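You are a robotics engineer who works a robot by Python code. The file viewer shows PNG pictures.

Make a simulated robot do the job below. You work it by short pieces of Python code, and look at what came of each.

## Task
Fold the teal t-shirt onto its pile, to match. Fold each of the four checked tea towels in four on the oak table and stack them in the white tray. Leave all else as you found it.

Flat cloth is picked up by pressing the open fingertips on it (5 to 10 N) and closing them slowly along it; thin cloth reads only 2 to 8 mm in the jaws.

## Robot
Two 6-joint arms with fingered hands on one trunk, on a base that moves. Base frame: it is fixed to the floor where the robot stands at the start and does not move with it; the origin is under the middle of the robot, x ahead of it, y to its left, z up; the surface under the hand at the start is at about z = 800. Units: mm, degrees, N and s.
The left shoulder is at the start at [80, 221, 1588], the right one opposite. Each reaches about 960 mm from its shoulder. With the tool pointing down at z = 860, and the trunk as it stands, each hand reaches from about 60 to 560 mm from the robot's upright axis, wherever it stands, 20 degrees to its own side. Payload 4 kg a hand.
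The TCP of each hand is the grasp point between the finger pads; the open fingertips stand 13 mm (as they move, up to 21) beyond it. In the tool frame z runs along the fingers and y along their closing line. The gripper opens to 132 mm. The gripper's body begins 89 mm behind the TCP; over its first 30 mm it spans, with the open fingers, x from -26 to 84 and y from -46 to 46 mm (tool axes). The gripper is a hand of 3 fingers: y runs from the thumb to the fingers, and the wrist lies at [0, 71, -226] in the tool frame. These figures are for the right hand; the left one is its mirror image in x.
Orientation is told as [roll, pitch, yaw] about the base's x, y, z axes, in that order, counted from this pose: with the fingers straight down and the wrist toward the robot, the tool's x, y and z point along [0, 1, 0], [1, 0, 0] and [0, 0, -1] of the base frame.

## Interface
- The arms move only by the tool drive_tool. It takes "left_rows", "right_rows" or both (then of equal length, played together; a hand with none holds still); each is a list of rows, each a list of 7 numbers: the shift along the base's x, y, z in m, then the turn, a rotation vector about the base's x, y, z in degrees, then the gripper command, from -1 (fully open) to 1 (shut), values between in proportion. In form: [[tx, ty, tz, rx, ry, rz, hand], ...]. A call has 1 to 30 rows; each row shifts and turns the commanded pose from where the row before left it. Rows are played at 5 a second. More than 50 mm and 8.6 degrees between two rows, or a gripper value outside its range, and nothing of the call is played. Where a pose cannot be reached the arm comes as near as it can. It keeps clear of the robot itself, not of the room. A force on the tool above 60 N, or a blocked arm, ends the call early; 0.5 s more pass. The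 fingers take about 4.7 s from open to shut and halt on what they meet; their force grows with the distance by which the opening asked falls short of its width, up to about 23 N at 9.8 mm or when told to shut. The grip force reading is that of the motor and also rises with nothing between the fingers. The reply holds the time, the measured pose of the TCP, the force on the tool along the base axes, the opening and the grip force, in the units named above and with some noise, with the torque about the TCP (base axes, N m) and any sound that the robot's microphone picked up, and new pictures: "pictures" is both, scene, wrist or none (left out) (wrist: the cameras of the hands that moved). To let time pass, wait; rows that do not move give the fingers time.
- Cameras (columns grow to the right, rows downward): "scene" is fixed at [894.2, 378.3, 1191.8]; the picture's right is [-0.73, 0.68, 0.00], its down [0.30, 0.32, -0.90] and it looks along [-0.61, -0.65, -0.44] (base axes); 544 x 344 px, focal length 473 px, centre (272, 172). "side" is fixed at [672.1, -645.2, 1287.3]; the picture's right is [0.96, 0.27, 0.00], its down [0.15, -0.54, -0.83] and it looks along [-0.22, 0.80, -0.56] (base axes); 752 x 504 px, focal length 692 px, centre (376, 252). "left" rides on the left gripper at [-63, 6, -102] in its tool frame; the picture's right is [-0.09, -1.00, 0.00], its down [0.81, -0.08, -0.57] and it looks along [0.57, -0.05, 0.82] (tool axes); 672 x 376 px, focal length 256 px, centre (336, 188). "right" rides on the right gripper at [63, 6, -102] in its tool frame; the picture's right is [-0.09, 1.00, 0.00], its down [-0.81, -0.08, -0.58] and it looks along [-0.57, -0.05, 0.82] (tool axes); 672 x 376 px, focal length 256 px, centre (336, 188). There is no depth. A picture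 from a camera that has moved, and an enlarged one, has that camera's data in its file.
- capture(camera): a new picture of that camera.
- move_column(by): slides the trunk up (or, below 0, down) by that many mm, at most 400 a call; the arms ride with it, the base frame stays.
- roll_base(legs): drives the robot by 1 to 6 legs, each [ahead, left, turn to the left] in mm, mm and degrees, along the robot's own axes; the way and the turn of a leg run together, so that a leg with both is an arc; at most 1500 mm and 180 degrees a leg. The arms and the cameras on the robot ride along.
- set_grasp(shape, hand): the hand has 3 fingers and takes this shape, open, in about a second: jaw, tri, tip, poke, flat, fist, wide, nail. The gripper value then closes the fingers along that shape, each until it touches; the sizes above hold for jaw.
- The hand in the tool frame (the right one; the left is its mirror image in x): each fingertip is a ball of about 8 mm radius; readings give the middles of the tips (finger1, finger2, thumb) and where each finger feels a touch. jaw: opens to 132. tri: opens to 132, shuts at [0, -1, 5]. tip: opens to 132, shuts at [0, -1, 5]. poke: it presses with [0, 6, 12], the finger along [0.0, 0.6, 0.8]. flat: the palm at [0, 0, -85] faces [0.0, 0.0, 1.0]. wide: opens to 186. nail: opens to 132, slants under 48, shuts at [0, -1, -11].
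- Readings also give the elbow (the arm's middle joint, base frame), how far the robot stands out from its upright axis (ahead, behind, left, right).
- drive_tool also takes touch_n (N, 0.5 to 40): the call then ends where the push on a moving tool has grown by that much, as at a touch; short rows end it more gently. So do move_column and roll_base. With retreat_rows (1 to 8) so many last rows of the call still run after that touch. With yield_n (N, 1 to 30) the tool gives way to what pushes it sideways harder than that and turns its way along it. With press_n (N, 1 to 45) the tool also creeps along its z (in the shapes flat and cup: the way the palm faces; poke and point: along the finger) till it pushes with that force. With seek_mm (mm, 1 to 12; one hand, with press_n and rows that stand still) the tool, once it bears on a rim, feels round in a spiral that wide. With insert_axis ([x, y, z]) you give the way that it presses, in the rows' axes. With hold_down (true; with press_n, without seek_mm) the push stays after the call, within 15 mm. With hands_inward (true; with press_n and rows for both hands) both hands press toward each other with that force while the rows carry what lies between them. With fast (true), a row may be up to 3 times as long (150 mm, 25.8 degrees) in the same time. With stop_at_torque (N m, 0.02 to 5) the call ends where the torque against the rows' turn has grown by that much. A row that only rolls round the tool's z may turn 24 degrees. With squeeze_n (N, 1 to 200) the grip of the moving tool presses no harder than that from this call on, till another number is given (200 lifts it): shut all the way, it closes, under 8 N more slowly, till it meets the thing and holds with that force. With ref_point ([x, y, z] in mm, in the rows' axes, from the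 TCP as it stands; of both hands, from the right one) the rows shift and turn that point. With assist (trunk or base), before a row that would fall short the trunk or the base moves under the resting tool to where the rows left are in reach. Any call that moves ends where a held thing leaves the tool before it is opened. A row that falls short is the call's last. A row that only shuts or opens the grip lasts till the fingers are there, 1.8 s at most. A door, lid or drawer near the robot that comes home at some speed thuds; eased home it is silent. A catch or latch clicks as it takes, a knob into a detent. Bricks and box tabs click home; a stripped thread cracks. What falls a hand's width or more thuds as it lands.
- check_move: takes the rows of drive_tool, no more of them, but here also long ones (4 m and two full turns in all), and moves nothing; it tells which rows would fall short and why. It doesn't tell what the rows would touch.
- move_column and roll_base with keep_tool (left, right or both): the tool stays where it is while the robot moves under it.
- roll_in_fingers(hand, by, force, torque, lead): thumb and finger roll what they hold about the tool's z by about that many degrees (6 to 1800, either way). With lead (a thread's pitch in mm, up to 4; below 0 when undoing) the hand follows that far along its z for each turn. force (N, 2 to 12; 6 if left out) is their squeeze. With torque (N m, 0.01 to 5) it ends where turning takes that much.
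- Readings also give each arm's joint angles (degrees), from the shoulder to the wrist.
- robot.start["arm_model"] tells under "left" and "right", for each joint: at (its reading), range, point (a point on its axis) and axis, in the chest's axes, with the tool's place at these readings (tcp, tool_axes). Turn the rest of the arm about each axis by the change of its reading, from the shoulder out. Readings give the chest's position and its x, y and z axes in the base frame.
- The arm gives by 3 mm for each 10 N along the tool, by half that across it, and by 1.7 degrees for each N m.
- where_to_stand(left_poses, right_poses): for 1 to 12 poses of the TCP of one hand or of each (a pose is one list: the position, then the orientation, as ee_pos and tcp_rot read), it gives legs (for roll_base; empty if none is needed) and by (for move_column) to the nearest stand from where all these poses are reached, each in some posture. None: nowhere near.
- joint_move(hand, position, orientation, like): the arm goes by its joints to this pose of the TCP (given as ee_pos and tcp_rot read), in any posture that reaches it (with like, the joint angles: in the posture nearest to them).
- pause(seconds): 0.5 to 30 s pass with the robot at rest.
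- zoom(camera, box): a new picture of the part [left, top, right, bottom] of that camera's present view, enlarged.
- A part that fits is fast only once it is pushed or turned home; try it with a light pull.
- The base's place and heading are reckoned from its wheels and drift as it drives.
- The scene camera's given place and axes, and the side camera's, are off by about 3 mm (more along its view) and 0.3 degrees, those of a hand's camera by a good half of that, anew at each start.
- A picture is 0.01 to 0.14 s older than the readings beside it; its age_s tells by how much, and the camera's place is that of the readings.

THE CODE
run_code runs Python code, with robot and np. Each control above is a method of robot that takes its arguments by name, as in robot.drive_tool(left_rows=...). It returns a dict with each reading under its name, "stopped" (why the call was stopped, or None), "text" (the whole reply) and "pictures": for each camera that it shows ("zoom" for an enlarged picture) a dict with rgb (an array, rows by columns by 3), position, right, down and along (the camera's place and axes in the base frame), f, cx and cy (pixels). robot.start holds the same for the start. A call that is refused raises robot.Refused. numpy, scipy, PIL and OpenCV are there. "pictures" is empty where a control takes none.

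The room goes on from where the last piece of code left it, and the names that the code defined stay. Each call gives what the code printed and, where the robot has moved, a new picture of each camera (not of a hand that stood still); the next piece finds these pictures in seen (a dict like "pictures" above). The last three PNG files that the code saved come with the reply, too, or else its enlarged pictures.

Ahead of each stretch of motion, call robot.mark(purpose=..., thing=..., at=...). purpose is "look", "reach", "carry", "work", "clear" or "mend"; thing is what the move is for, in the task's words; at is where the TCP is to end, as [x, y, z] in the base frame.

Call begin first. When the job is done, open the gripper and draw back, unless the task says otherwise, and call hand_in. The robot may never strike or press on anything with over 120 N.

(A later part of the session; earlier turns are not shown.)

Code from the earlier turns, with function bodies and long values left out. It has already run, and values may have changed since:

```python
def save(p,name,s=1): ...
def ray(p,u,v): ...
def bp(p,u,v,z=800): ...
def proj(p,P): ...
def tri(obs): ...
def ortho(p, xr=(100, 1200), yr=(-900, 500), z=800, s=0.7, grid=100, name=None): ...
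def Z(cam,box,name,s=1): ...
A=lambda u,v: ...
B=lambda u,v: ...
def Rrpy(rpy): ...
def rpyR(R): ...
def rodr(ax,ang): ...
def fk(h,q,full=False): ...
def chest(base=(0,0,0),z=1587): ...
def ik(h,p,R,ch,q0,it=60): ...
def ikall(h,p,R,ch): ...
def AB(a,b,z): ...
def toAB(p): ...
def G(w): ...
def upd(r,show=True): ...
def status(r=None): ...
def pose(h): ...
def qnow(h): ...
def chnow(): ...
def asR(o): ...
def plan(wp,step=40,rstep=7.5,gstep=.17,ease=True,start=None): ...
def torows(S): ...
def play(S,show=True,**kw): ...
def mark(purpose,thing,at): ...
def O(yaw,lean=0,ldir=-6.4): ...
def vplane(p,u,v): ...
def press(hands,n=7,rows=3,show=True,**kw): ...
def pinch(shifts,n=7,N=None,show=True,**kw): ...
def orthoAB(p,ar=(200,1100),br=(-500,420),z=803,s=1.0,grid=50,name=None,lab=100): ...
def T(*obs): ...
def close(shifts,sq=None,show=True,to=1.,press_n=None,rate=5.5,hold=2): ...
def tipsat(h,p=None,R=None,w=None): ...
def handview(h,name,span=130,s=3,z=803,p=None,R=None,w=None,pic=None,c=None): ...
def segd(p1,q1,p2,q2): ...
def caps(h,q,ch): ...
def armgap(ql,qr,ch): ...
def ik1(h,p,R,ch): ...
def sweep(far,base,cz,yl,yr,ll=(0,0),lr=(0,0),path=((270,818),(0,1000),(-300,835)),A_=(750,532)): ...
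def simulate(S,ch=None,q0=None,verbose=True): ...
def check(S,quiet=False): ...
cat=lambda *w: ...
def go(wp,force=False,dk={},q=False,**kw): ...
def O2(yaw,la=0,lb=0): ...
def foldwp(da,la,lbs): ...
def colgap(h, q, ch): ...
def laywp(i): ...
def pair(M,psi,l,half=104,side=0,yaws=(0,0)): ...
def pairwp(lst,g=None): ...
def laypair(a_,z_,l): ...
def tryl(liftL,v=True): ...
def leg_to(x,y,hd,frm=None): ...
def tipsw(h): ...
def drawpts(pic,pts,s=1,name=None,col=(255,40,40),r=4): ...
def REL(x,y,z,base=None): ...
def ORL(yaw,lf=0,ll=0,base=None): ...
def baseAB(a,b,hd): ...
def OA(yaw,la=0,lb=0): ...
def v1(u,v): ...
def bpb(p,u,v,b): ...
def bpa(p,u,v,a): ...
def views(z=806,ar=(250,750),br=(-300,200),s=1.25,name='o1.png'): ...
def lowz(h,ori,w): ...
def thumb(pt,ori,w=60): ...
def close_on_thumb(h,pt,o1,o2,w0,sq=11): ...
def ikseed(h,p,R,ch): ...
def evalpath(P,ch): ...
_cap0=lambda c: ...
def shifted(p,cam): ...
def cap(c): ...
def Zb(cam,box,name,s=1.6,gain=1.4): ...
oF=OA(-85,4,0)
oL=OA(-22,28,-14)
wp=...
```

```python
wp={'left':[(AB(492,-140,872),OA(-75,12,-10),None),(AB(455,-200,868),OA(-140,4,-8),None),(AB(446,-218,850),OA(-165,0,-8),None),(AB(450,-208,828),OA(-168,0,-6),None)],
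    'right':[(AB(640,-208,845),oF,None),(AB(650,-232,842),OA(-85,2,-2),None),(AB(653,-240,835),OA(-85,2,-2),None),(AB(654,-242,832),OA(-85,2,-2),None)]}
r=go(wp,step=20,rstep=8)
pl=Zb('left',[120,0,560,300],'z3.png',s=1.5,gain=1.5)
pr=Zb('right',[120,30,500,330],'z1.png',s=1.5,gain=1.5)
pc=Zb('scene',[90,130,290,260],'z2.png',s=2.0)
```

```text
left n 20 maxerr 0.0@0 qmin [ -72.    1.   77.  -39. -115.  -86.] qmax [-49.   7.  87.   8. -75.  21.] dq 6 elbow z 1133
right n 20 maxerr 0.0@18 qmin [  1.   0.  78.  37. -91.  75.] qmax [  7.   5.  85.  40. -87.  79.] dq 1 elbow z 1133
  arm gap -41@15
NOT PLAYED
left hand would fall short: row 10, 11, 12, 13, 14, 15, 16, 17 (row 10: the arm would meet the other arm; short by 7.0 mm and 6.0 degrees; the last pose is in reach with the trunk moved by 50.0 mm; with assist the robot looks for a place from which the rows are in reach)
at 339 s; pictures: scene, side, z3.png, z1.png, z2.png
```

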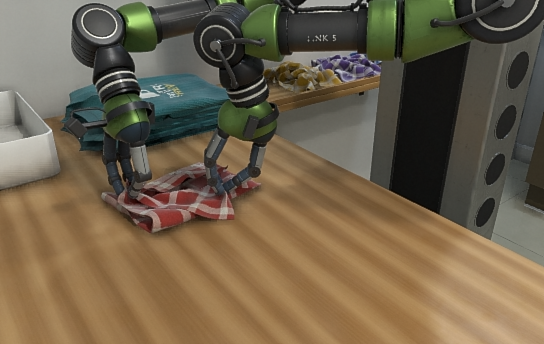

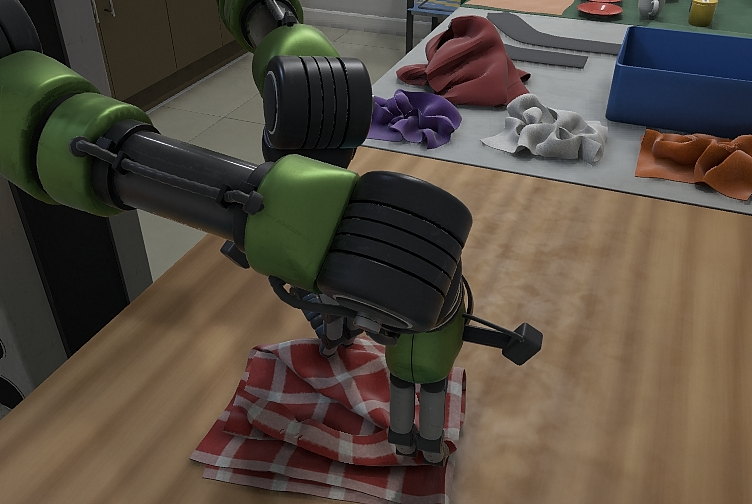

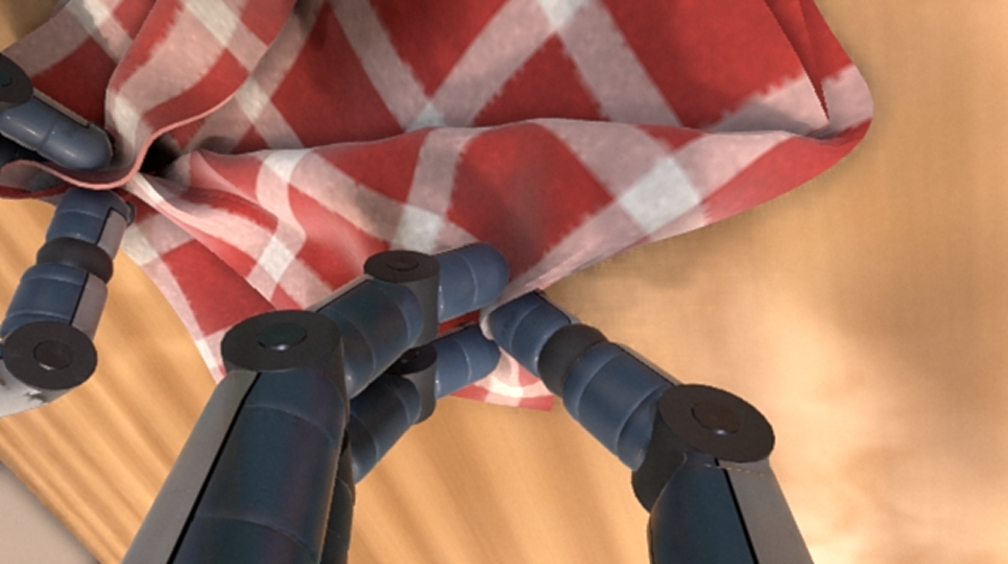

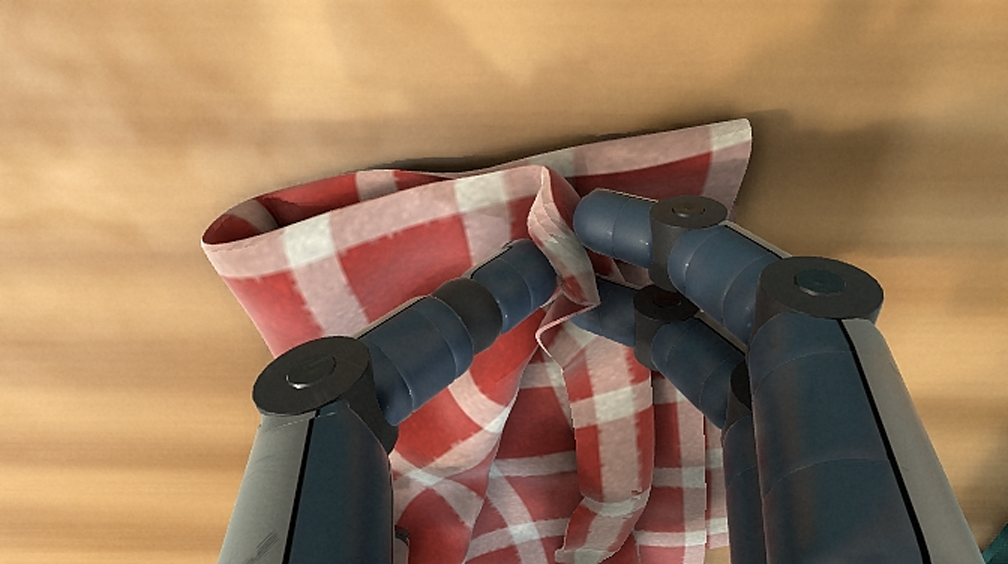

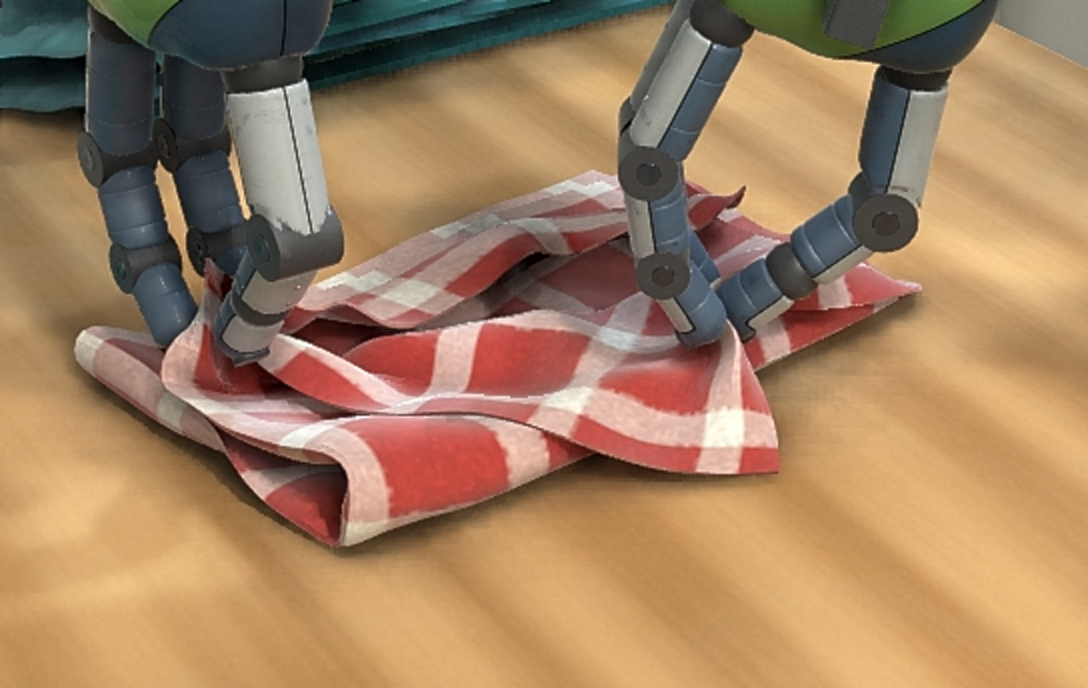

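```python
for lbL,lbR in [(-22,6),(-28,10),(-32,14)]:
    wp={'left':[(AB(492,-140,872),OA(-75,10,lbL*.8),None),(AB(455,-200,868),OA(-135,0,lbL),None),(AB(446,-218,852),OA(-160,-4,lbL),None),(AB(450,-208,832),OA(-163,-4,lbL),None)],
        'right':[(AB(640,-208,845),OA(-85,2,lbR*.6),None),(AB(650,-232,842),OA(-85,0,lbR),None),(AB(653,-240,837),OA(-85,0,lbR),None),(AB(654,-242,834),OA(-85,0,lbR),None)]}
    S=plan(wp,step=20,rstep=8); print(lbL,lbR); simulate(S); check(S)
```

```text
-22 6
left n 19 maxerr 0.0@0 qmin [ -67.   -2.   85.  -31. -110.  -81.] qmax [-49.   1.  91.   8. -64.  21.] dq 7 elbow z 1131
right n 19 maxerr 0.1@6 qmin [  1.   0.  73.  40. -95.  72.] qmax [ 11.   8.  84.  44. -87.  78.] dq 1 elbow z 1133
  arm gap -6@15
every row is in reach
-28 10
left n 19 maxerr 0.0@0 qmin [ -66.   -5.   85.  -29. -108.  -79.] qmax [-49.   1.  94.   8. -58.  21.] dq 7 elbow z 1130
right n 19 maxerr 0.1@6 qmin [  1.   0.  71.  40. -97.  70.] qmax [ 13.   9.  84.  48. -87.  78.] dq 1 elbow z 1133
  arm gap 14@14
every row is in reach
-32 14
left n 19 maxerr 0.0@0 qmin [ -65.   -6.   85.  -29. -106.  -77.] qmax [-49.   1.  95.   8. -53.  21.] dq 7 elbow z 1130
right n 19 maxerr 0.2@6 qmin [  1.   0.  68.  40. -98.  67.] qmax [ 15.  10.  84.  51. -87.  78.] dq 1 elbow z 1133
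  arm gap 30@13
every row is in reach
at 339 s; pictures: scene, side
```

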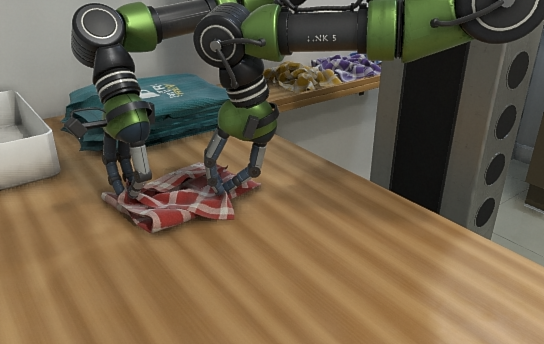

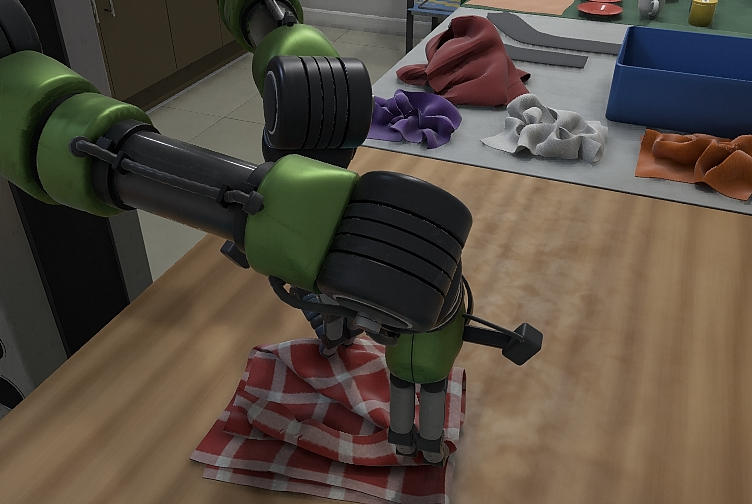

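```python
r=play(S)
pl=Zb('left',[120,0,560,300],'z3.png',s=1.5,gain=1.5)
pr=Zb('right',[120,30,500,330],'z1.png',s=1.5,gain=1.5)
pc=Zb('scene',[90,130,290,260],'z2.png',s=2.0)
```

```text
t 343.7 stopped None base [165.5, -51.2, -6.8] chest [168.7, -52.4, 1506.9]
  left [426.1, -258.5, 833.4] [30.3, -11.9, -172.8] F [7.2, -2.7, 1.0] w 0.0 gf 11.3 q [-64.  -7.  88. -30. -53. -76.]
  right [619.0, -312.9, 832.5] [0.7, 14.0, -91.4] F [-7.7, 1.7, -0.4] w 7.4 gf 11.9 q [ 15.   9.  70.  50. -98.  68.]
    left joints allow a turn about the tool's z of [40.0, -280.0]
    right joints allow a turn about the tool's z of [90.0, -40.0]
at 345 s; pictures: scene, right, left, side, z3.png, z1.png, z2.png
```

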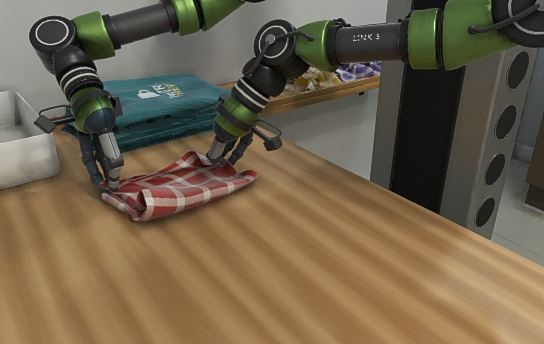

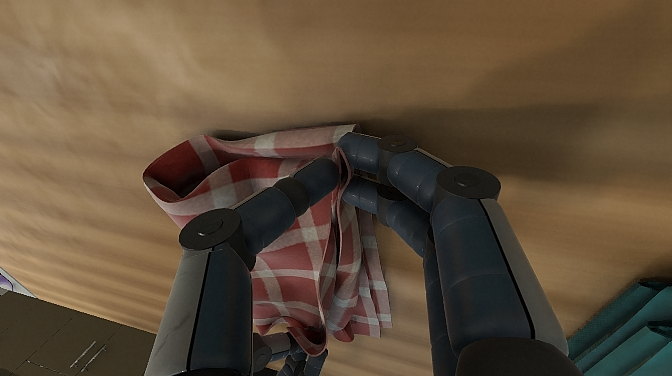

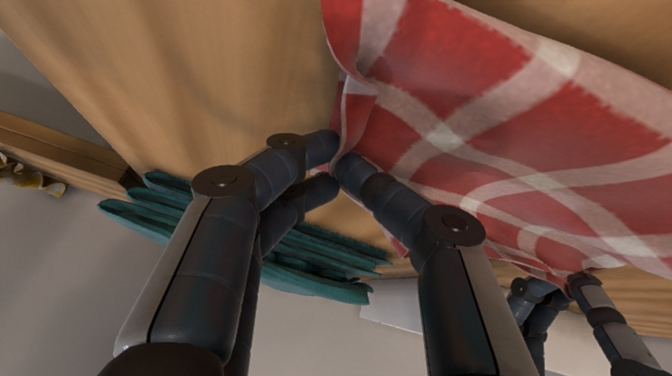

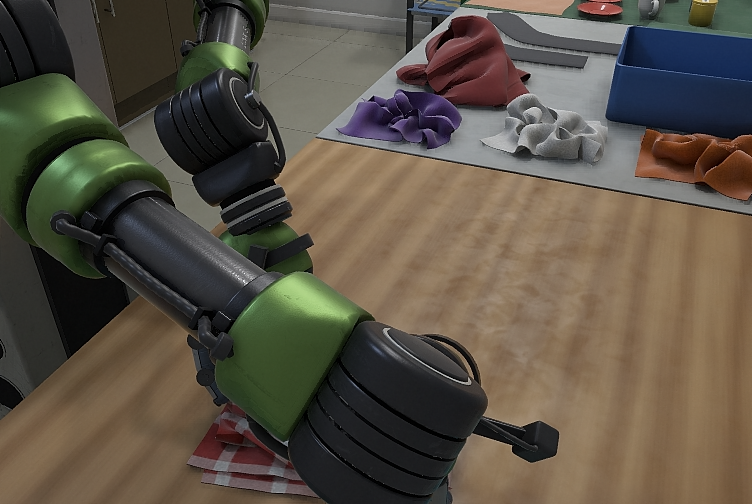

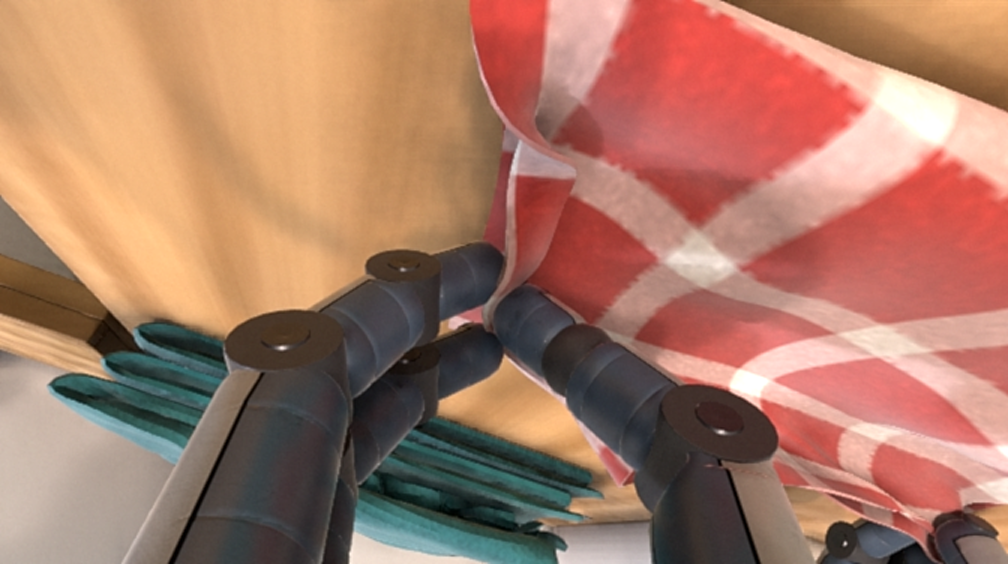

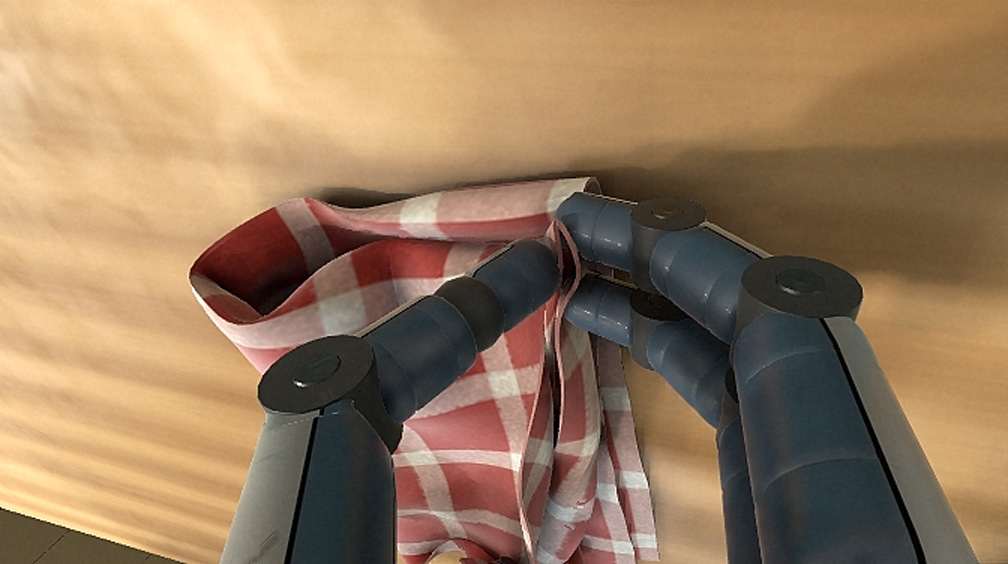

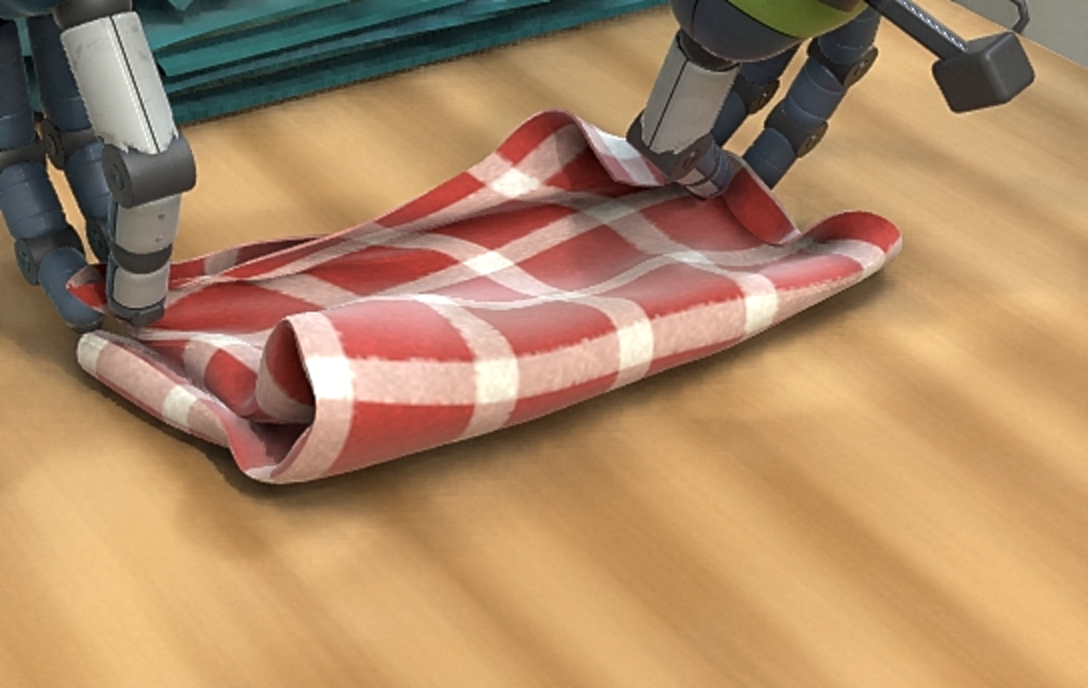

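```python
mark('clear','red checked tea towel',AB(650,-285,890))
oLL=OA(-163,-4,-32); oRR=OA(-85,0,14)
wp={'left':[(AB(457,-210,833),oLL,None),(AB(444,-213,836),oLL,G(30)),(AB(440,-262,836),oLL,G(36)),(AB(432,-262,885),oLL,G(45))],
    'right':[(AB(651,-243,834),oRR,None),(AB(654,-258,834),oRR,G(30)),(AB(660,-290,838),OA(-85,0,12),G(36)),(AB(660,-300,895),OA(-85,2,12),G(45))]}
r=go(wp,step=20,gstep=.1)
pl=Zb('left',[120,0,620,330],'z3.png',s=1.5,gain=1.5)
pr=Zb('right',[60,30,440,330],'z1.png',s=1.8,gain=1.5)
pc=Zb('scene',[90,130,290,260],'z2.png',s=2.0)
```

```text
left n 12 maxerr 0.1@1 qmin [-69.  -6.  81. -31. -64. -78.] qmax [-62.   0.  91. -28. -53. -72.] dq 4 elbow z 1130
right n 12 maxerr 0.1@9 qmin [  15.    9.   66.   47. -108.   64.] qmax [ 21.  12.  80.  50. -98.  70.] dq 5 elbow z 1143
  arm gap 7@12
t 347.6 stopped None base [165.5, -51.2, -6.8] chest [168.6, -52.8, 1506.9]
  left [398.1, -307.2, 883.2] [29.8, -12.9, -172.7] F [-0.3, -0.5, -0.2] w 43.9 gf 0.1 q [-70.  -2.  92. -29. -64. -75.]
  right [625.6, -372.5, 895.9] [3.4, 11.8, -91.3] F [-0.1, 0.0, -0.7] w 42.7 gf 0.0 q [  21.    9.   80.   49. -108.   70.]
    left joints allow a turn about the tool's z of [60.0, -270.0]
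    right joints allow a turn about the tool's z of [100.0, -10.0]
at 348 s; pictures: scene, right, left, side, z3.png, z1.png, z2.png
```

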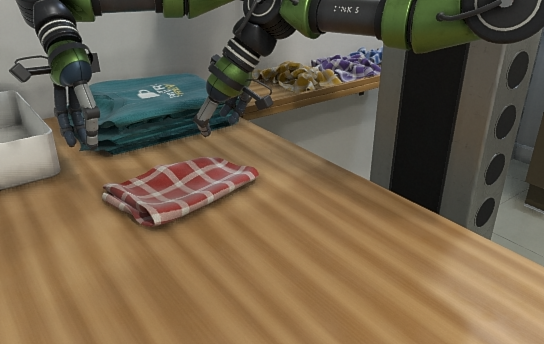

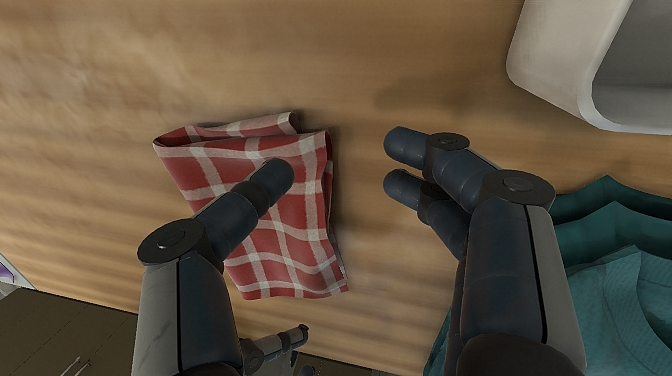

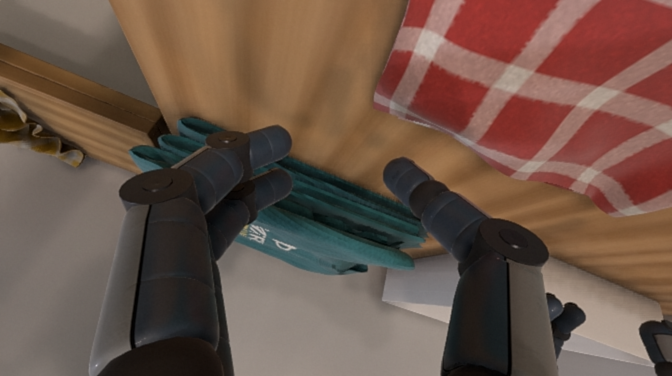

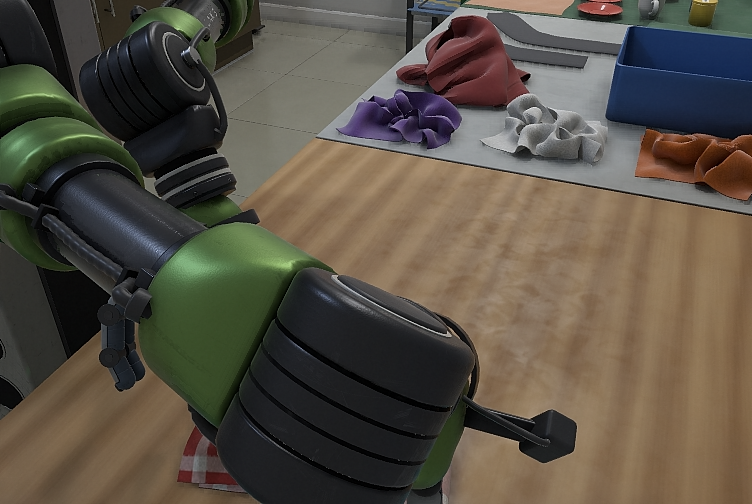

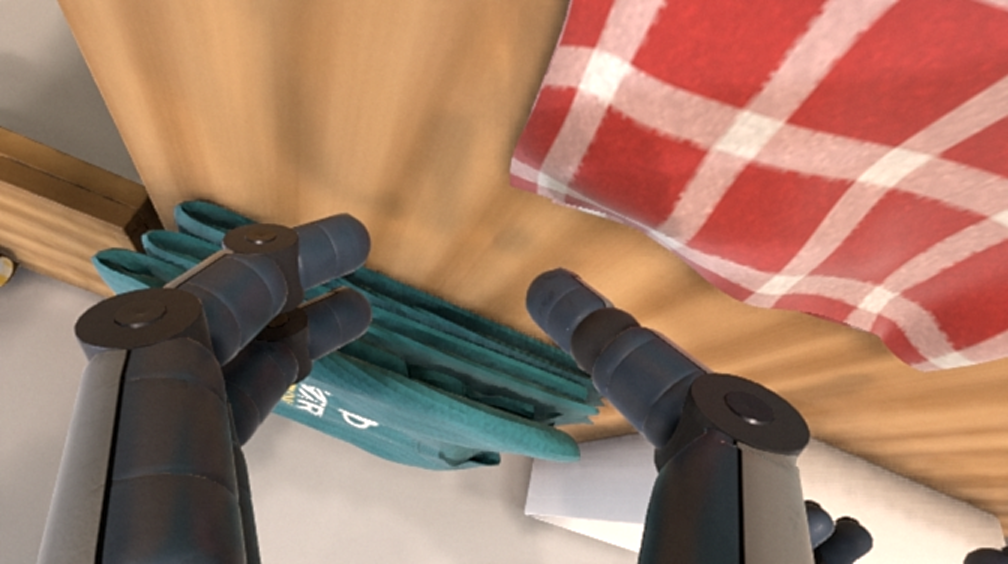

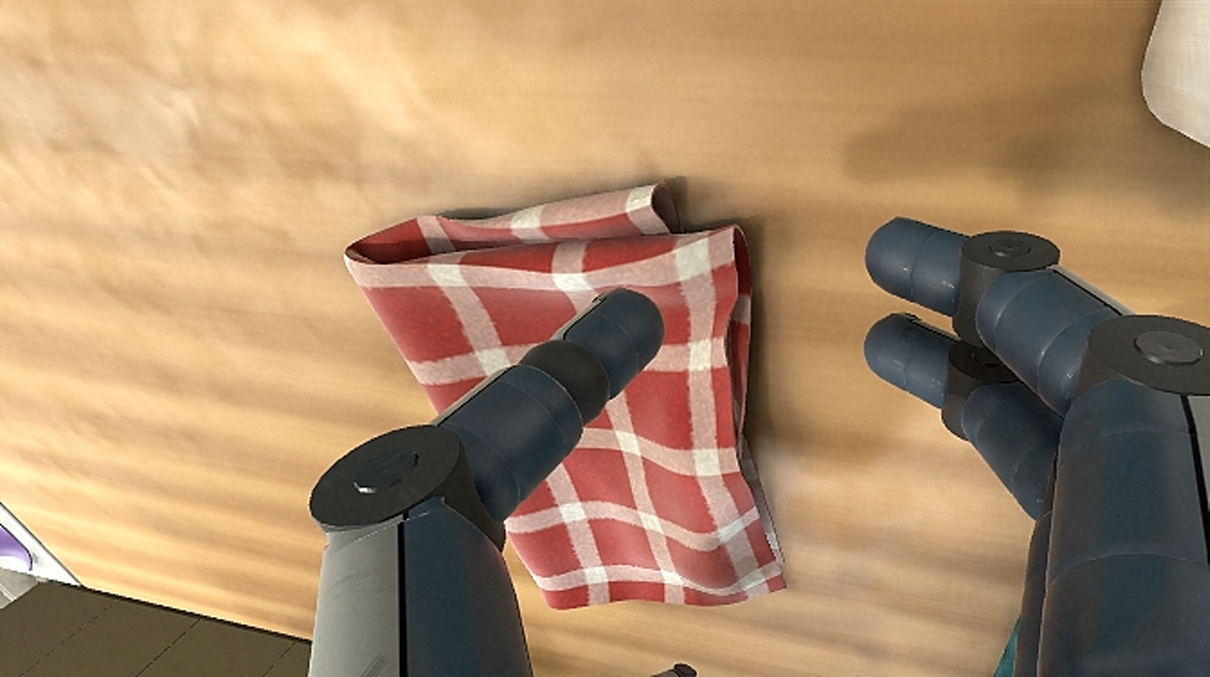

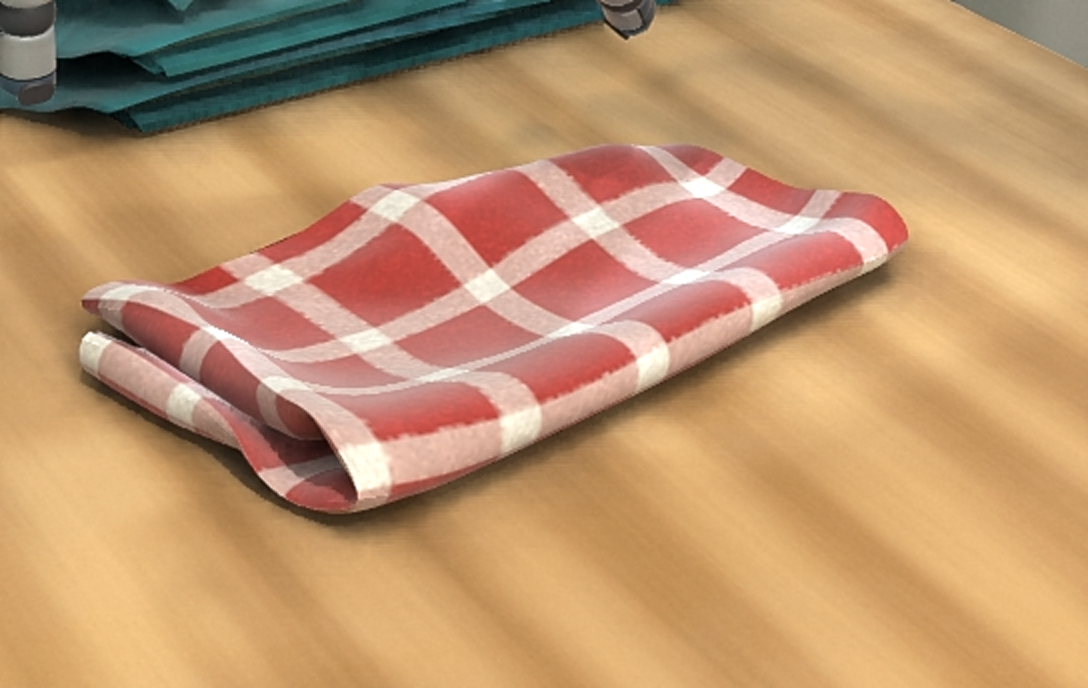

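```python
mark('reach','red checked tea towel',AB(540,-142,820))
oP=OA(-87,0,-4)
wp={'left':[(AB(430,-120,915),OA(-120,10,-25),None),(AB(450,170,930),OA(-65,25,-12),G(50))],
    'right':[(AB(620,-240,900),OA(-86,2,6),None),(AB(542,-140,868),oP,G(44))]}
r=go(wp,step=40,rstep=8)
views(z=812,ar=(380,720),br=(-350,50),s=1.5,name='o1.png')
handview('right','h1.png',span=130,s=3,z=812,p=AB(540,-142,820))
ps=Zb('side',[150,330,520,504],'z3.png',s=1.5)
```

```text
left n 14 maxerr 0.2@13 qmin [ -70.  -40.   91.  -31. -101.  -76.] qmax [-14.  -2. 129. -25. -64. -31.] dq 14 elbow z 1130
right n 14 maxerr 0.2@14 qmin [ -12.  -12.   79.   36. -108.   70.] qmax [ 21.  10. 102.  49. -86.  97.] dq 4 elbow z 1130
  arm gap 8@1
t 351.9 stopped None base [165.5, -51.2, -6.8] chest [167.4, -50.9, 1506.9]
  left [466.6, 119.0, 929.9] [18.6, -21.5, -75.4] F [-0.4, -0.6, 1.0] w 48.8 gf 0.1 q [-14. -40. 130. -24. -89. -45.]
  right [523.8, -199.6, 868.5] [0.1, -4.0, -92.9] F [0.5, -0.5, -0.5] w 42.7 gf 0.1 q [-12. -12. 103.  36. -86.  97.]
    left joints allow a turn about the tool's z of [80.0, -60.0]
    right joints allow a turn about the tool's z of [60.0, -50.0]
at 352 s; pictures: scene, right, left, side, o1.png, h1.png, z3.png
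```

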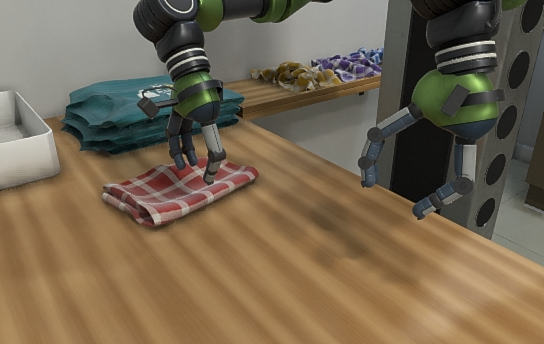

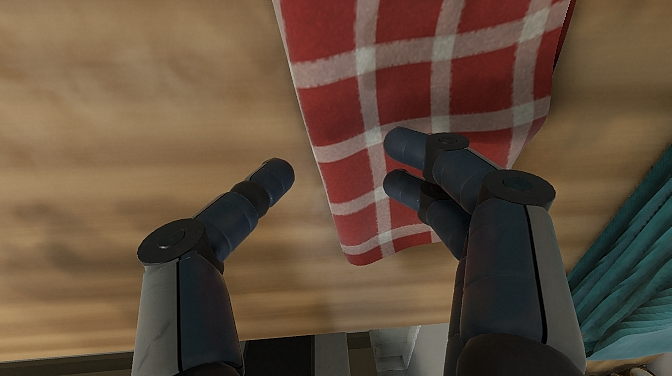

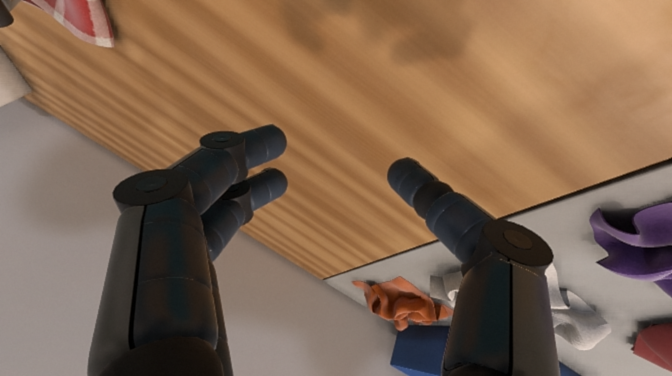

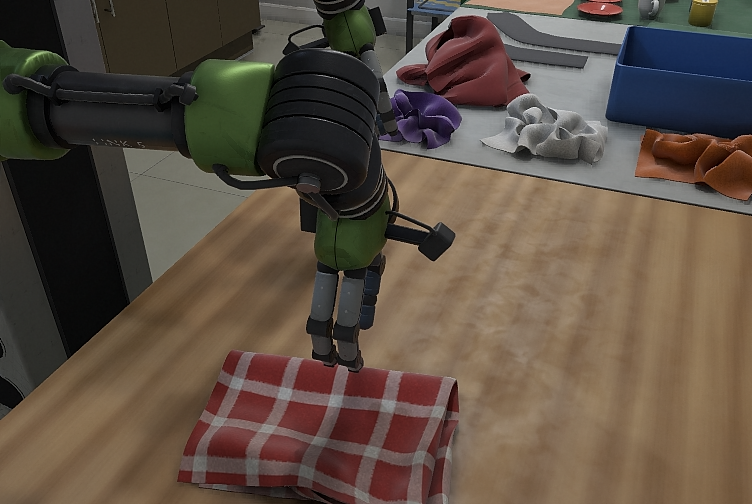

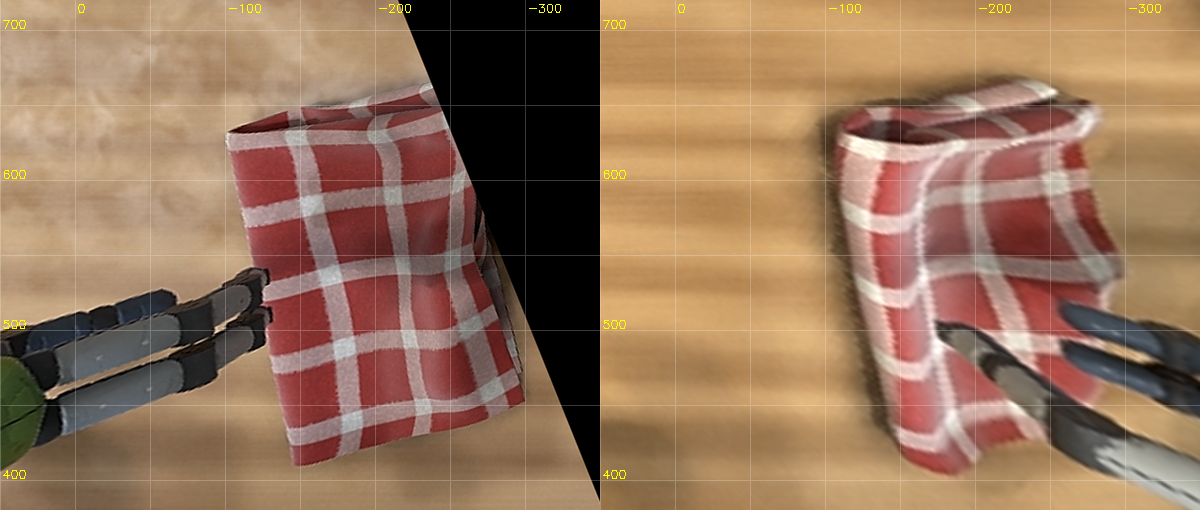

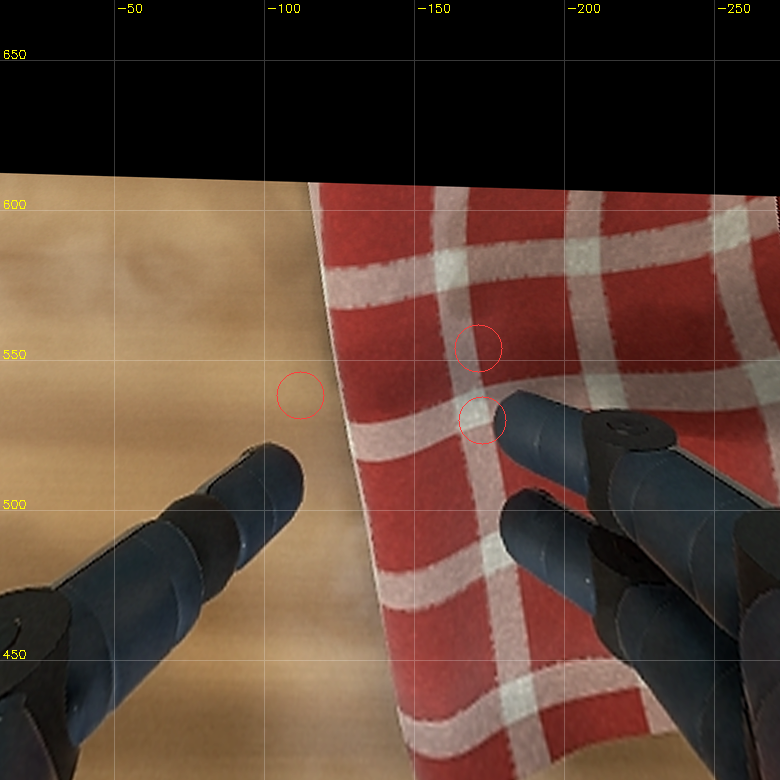

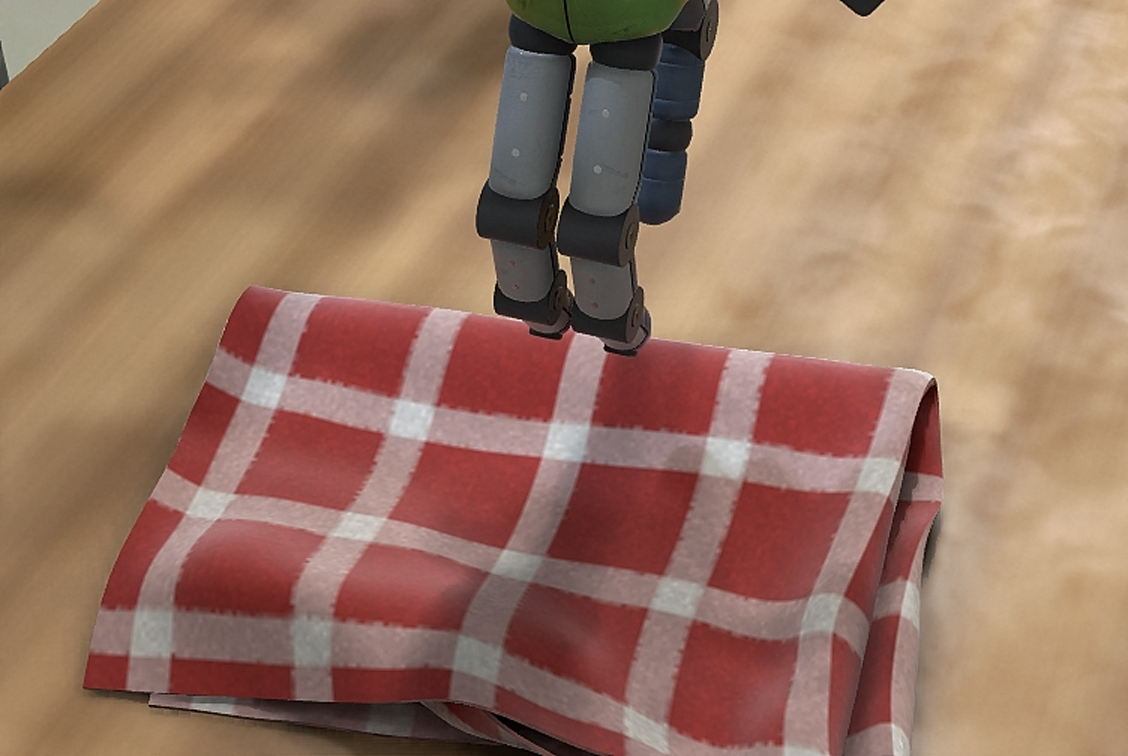

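```python
oP=OA(-80.5,.6,-3.5)
r=go({'right':[(AB(529,-150,845),oP,G(48)),(AB(528,-150,819),oP,G(48))]},step=16,q=True)
r=press(['right'],5,rows=4)
y=pose('right')[1][:,1].copy(); y[2]=0
r=close({'right':y*20},sq=13,press_n=5)
pr=Zb('right',[150,0,520,300],'z1.png',s=1.5,gain=1.5)
pc=Zb('scene',[90,130,290,260],'z2.png',s=2.0)
ps=Zb('side',[150,330,520,504],'z3.png',s=1.5)
```

```text
t 353.4 stopped None base [165.5, -51.2, -6.8] chest [167.2, -51.0, 1506.9]
  left [466.5, 119.0, 929.9] [18.6, -21.5, -75.4] F [-0.1, -0.3, 0.9] w 48.8 gf 0.0 q [-14. -40. 130. -24. -89. -45.]
  right [507.5, -207.9, 818.4] [-0.3, -3.7, -87.2] F [-0.1, -0.1, -0.4] w 46.6 gf 0.1 q [-10. -12.  94.  37. -84.  86.]
    right joints allow a turn about the tool's z of [70.0, -60.0]
t 354.6 stopped None base [165.5, -51.2, -6.8] chest [166.9, -50.9, 1506.9]
  left [466.3, 119.1, 929.8] [18.6, -21.5, -75.4] F [-0.1, -0.4, 1.0] w 48.8 gf 0.0 q [-14. -40. 130. -24. -89. -45.]
  right [507.5, -208.2, 817.0] [-0.2, -3.3, -87.3] F [0.0, -0.1, 4.3] w 47.5 gf 0.3 q [-10. -12.  94.  37. -84.  85.]
    left_mean force [-0.26, -0.42, 0.96]
    right_mean force [-0.18, -0.07, 3.4]
    right_touch [None, None, [0.7, -35.9, 14.3]]
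    right joints allow a turn about the tool's z of [70.0, -60.0]
t 357.1 stopped None base [165.5, -51.2, -6.8] chest [166.6, -50.3, 1506.9]
  left [466.1, 119.4, 929.9] [18.6, -21.5, -75.4] F [-0.4, -0.4, 1.0] w 48.8 gf 0.0 q [-14. -40. 130. -24. -89. -45.]
  right [508.3, -227.0, 814.6] [-0.2, -3.7, -87.2] F [-0.4, 2.4, 6.1] w 11.2 gf 13.0 q [ -6. -12.  94.  36. -85.  82.]
    left_mean force [-0.25, -0.45, 0.93]
    right_mean force [-0.46, 2.51, 6.28]
    right joints allow a turn about the tool's z of [70.0, -60.0]
  tips right [[11.6, 7.7, 3.1], [-12.1, 7.7, 3.0], [-0.7, -8.7, 1.2]]
at 357 s; pictures: scene, right, side, z1.png, z2.png, z3.png
```

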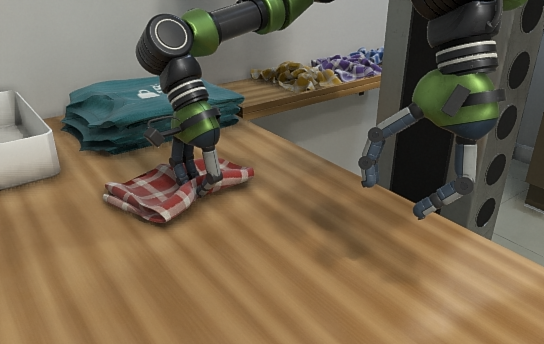

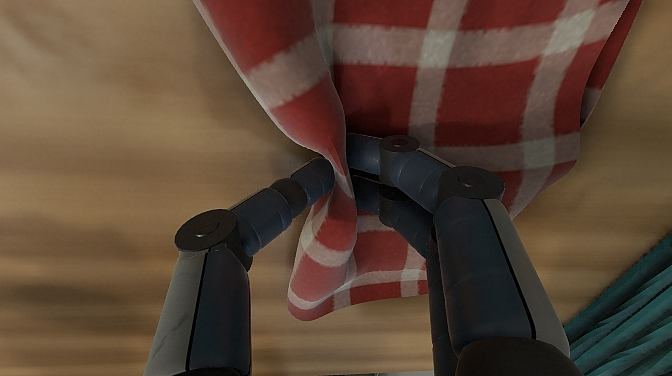

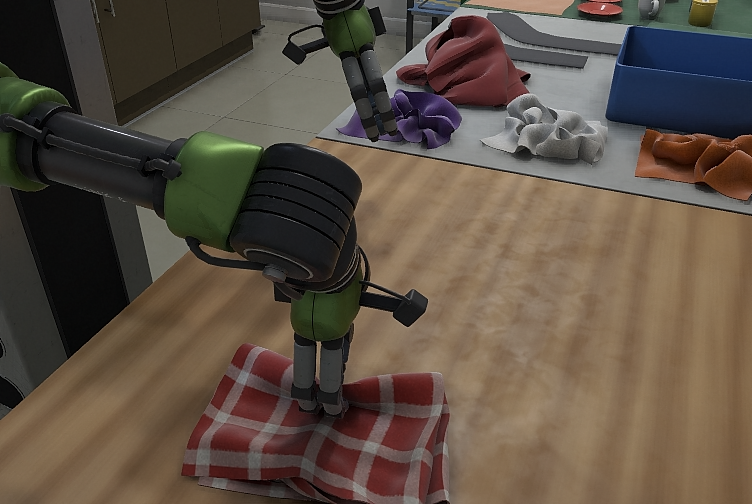

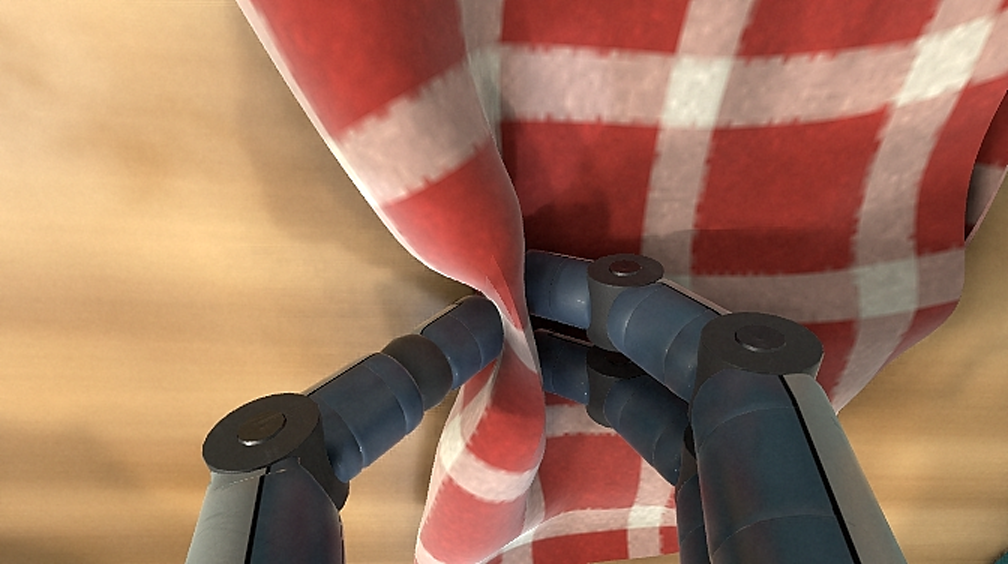

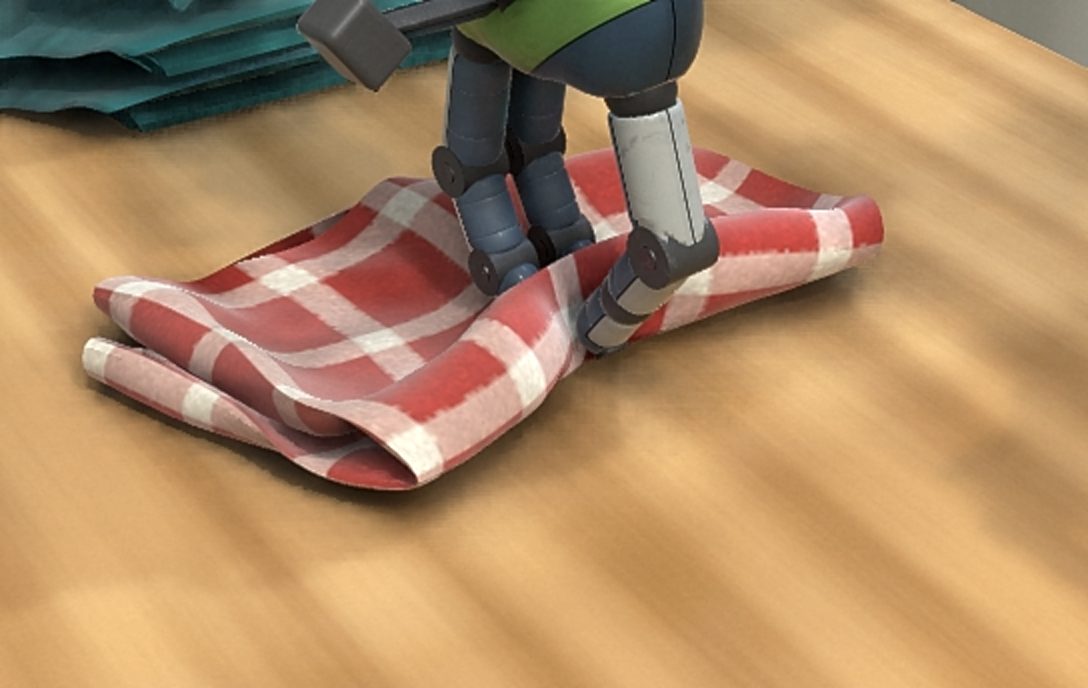

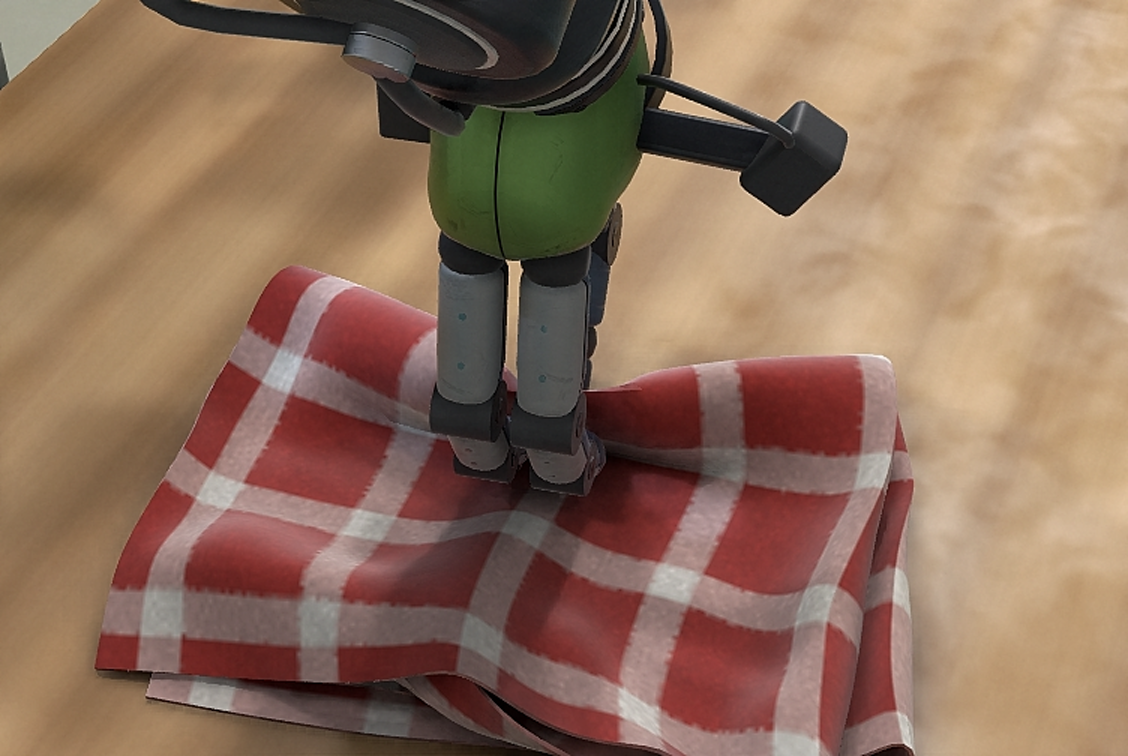

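```python
mark('carry','red checked tea towel',AB(885,-528,840))
r=go({'right':[(AB(535,-182,870),OA(-80,3,-3),None),(AB(560,-205,945),OA(-65,14,-6),None),(AB(600,-220,1000),OA(-30,36,-12),None)]},step=22)
pr=Zb('right',[0,0,672,376],'z1.png',s=1.5,gain=1.5)
pc=Zb('scene',[40,20,300,260],'z2.png',s=2.0)
ps=Zb('side',[250,150,650,504],'z3.png',s=1.5)
```

```text
right n 13 maxerr 0.2@1 qmin [ -10.  -15.   93.    8. -110.   40.] qmax [ -2. -12. 126.  37. -85.  83.] dq 6 elbow z 1132
  arm gap 251@0
t 360.2 stopped None base [165.5, -51.2, -6.8] chest [167.2, -51.0, 1506.9]
  left [466.4, 119.0, 930.0] [18.6, -21.5, -75.4] F [-0.5, -0.3, 0.7] w 48.8 gf 0.1 q [-14. -40. 130. -24. -89. -45.]
  right [571.4, -287.0, 998.2] [8.7, -36.8, -39.4] F [-1.1, 0.9, -1.1] w 6.7 gf 12.0 q [ -10.  -15.  126.    8. -108.   40.]
    right joints allow a turn about the tool's z of [110.0, -20.0]
at 361 s; pictures: scene, right, side, z1.png, z2.png, z3.png
```

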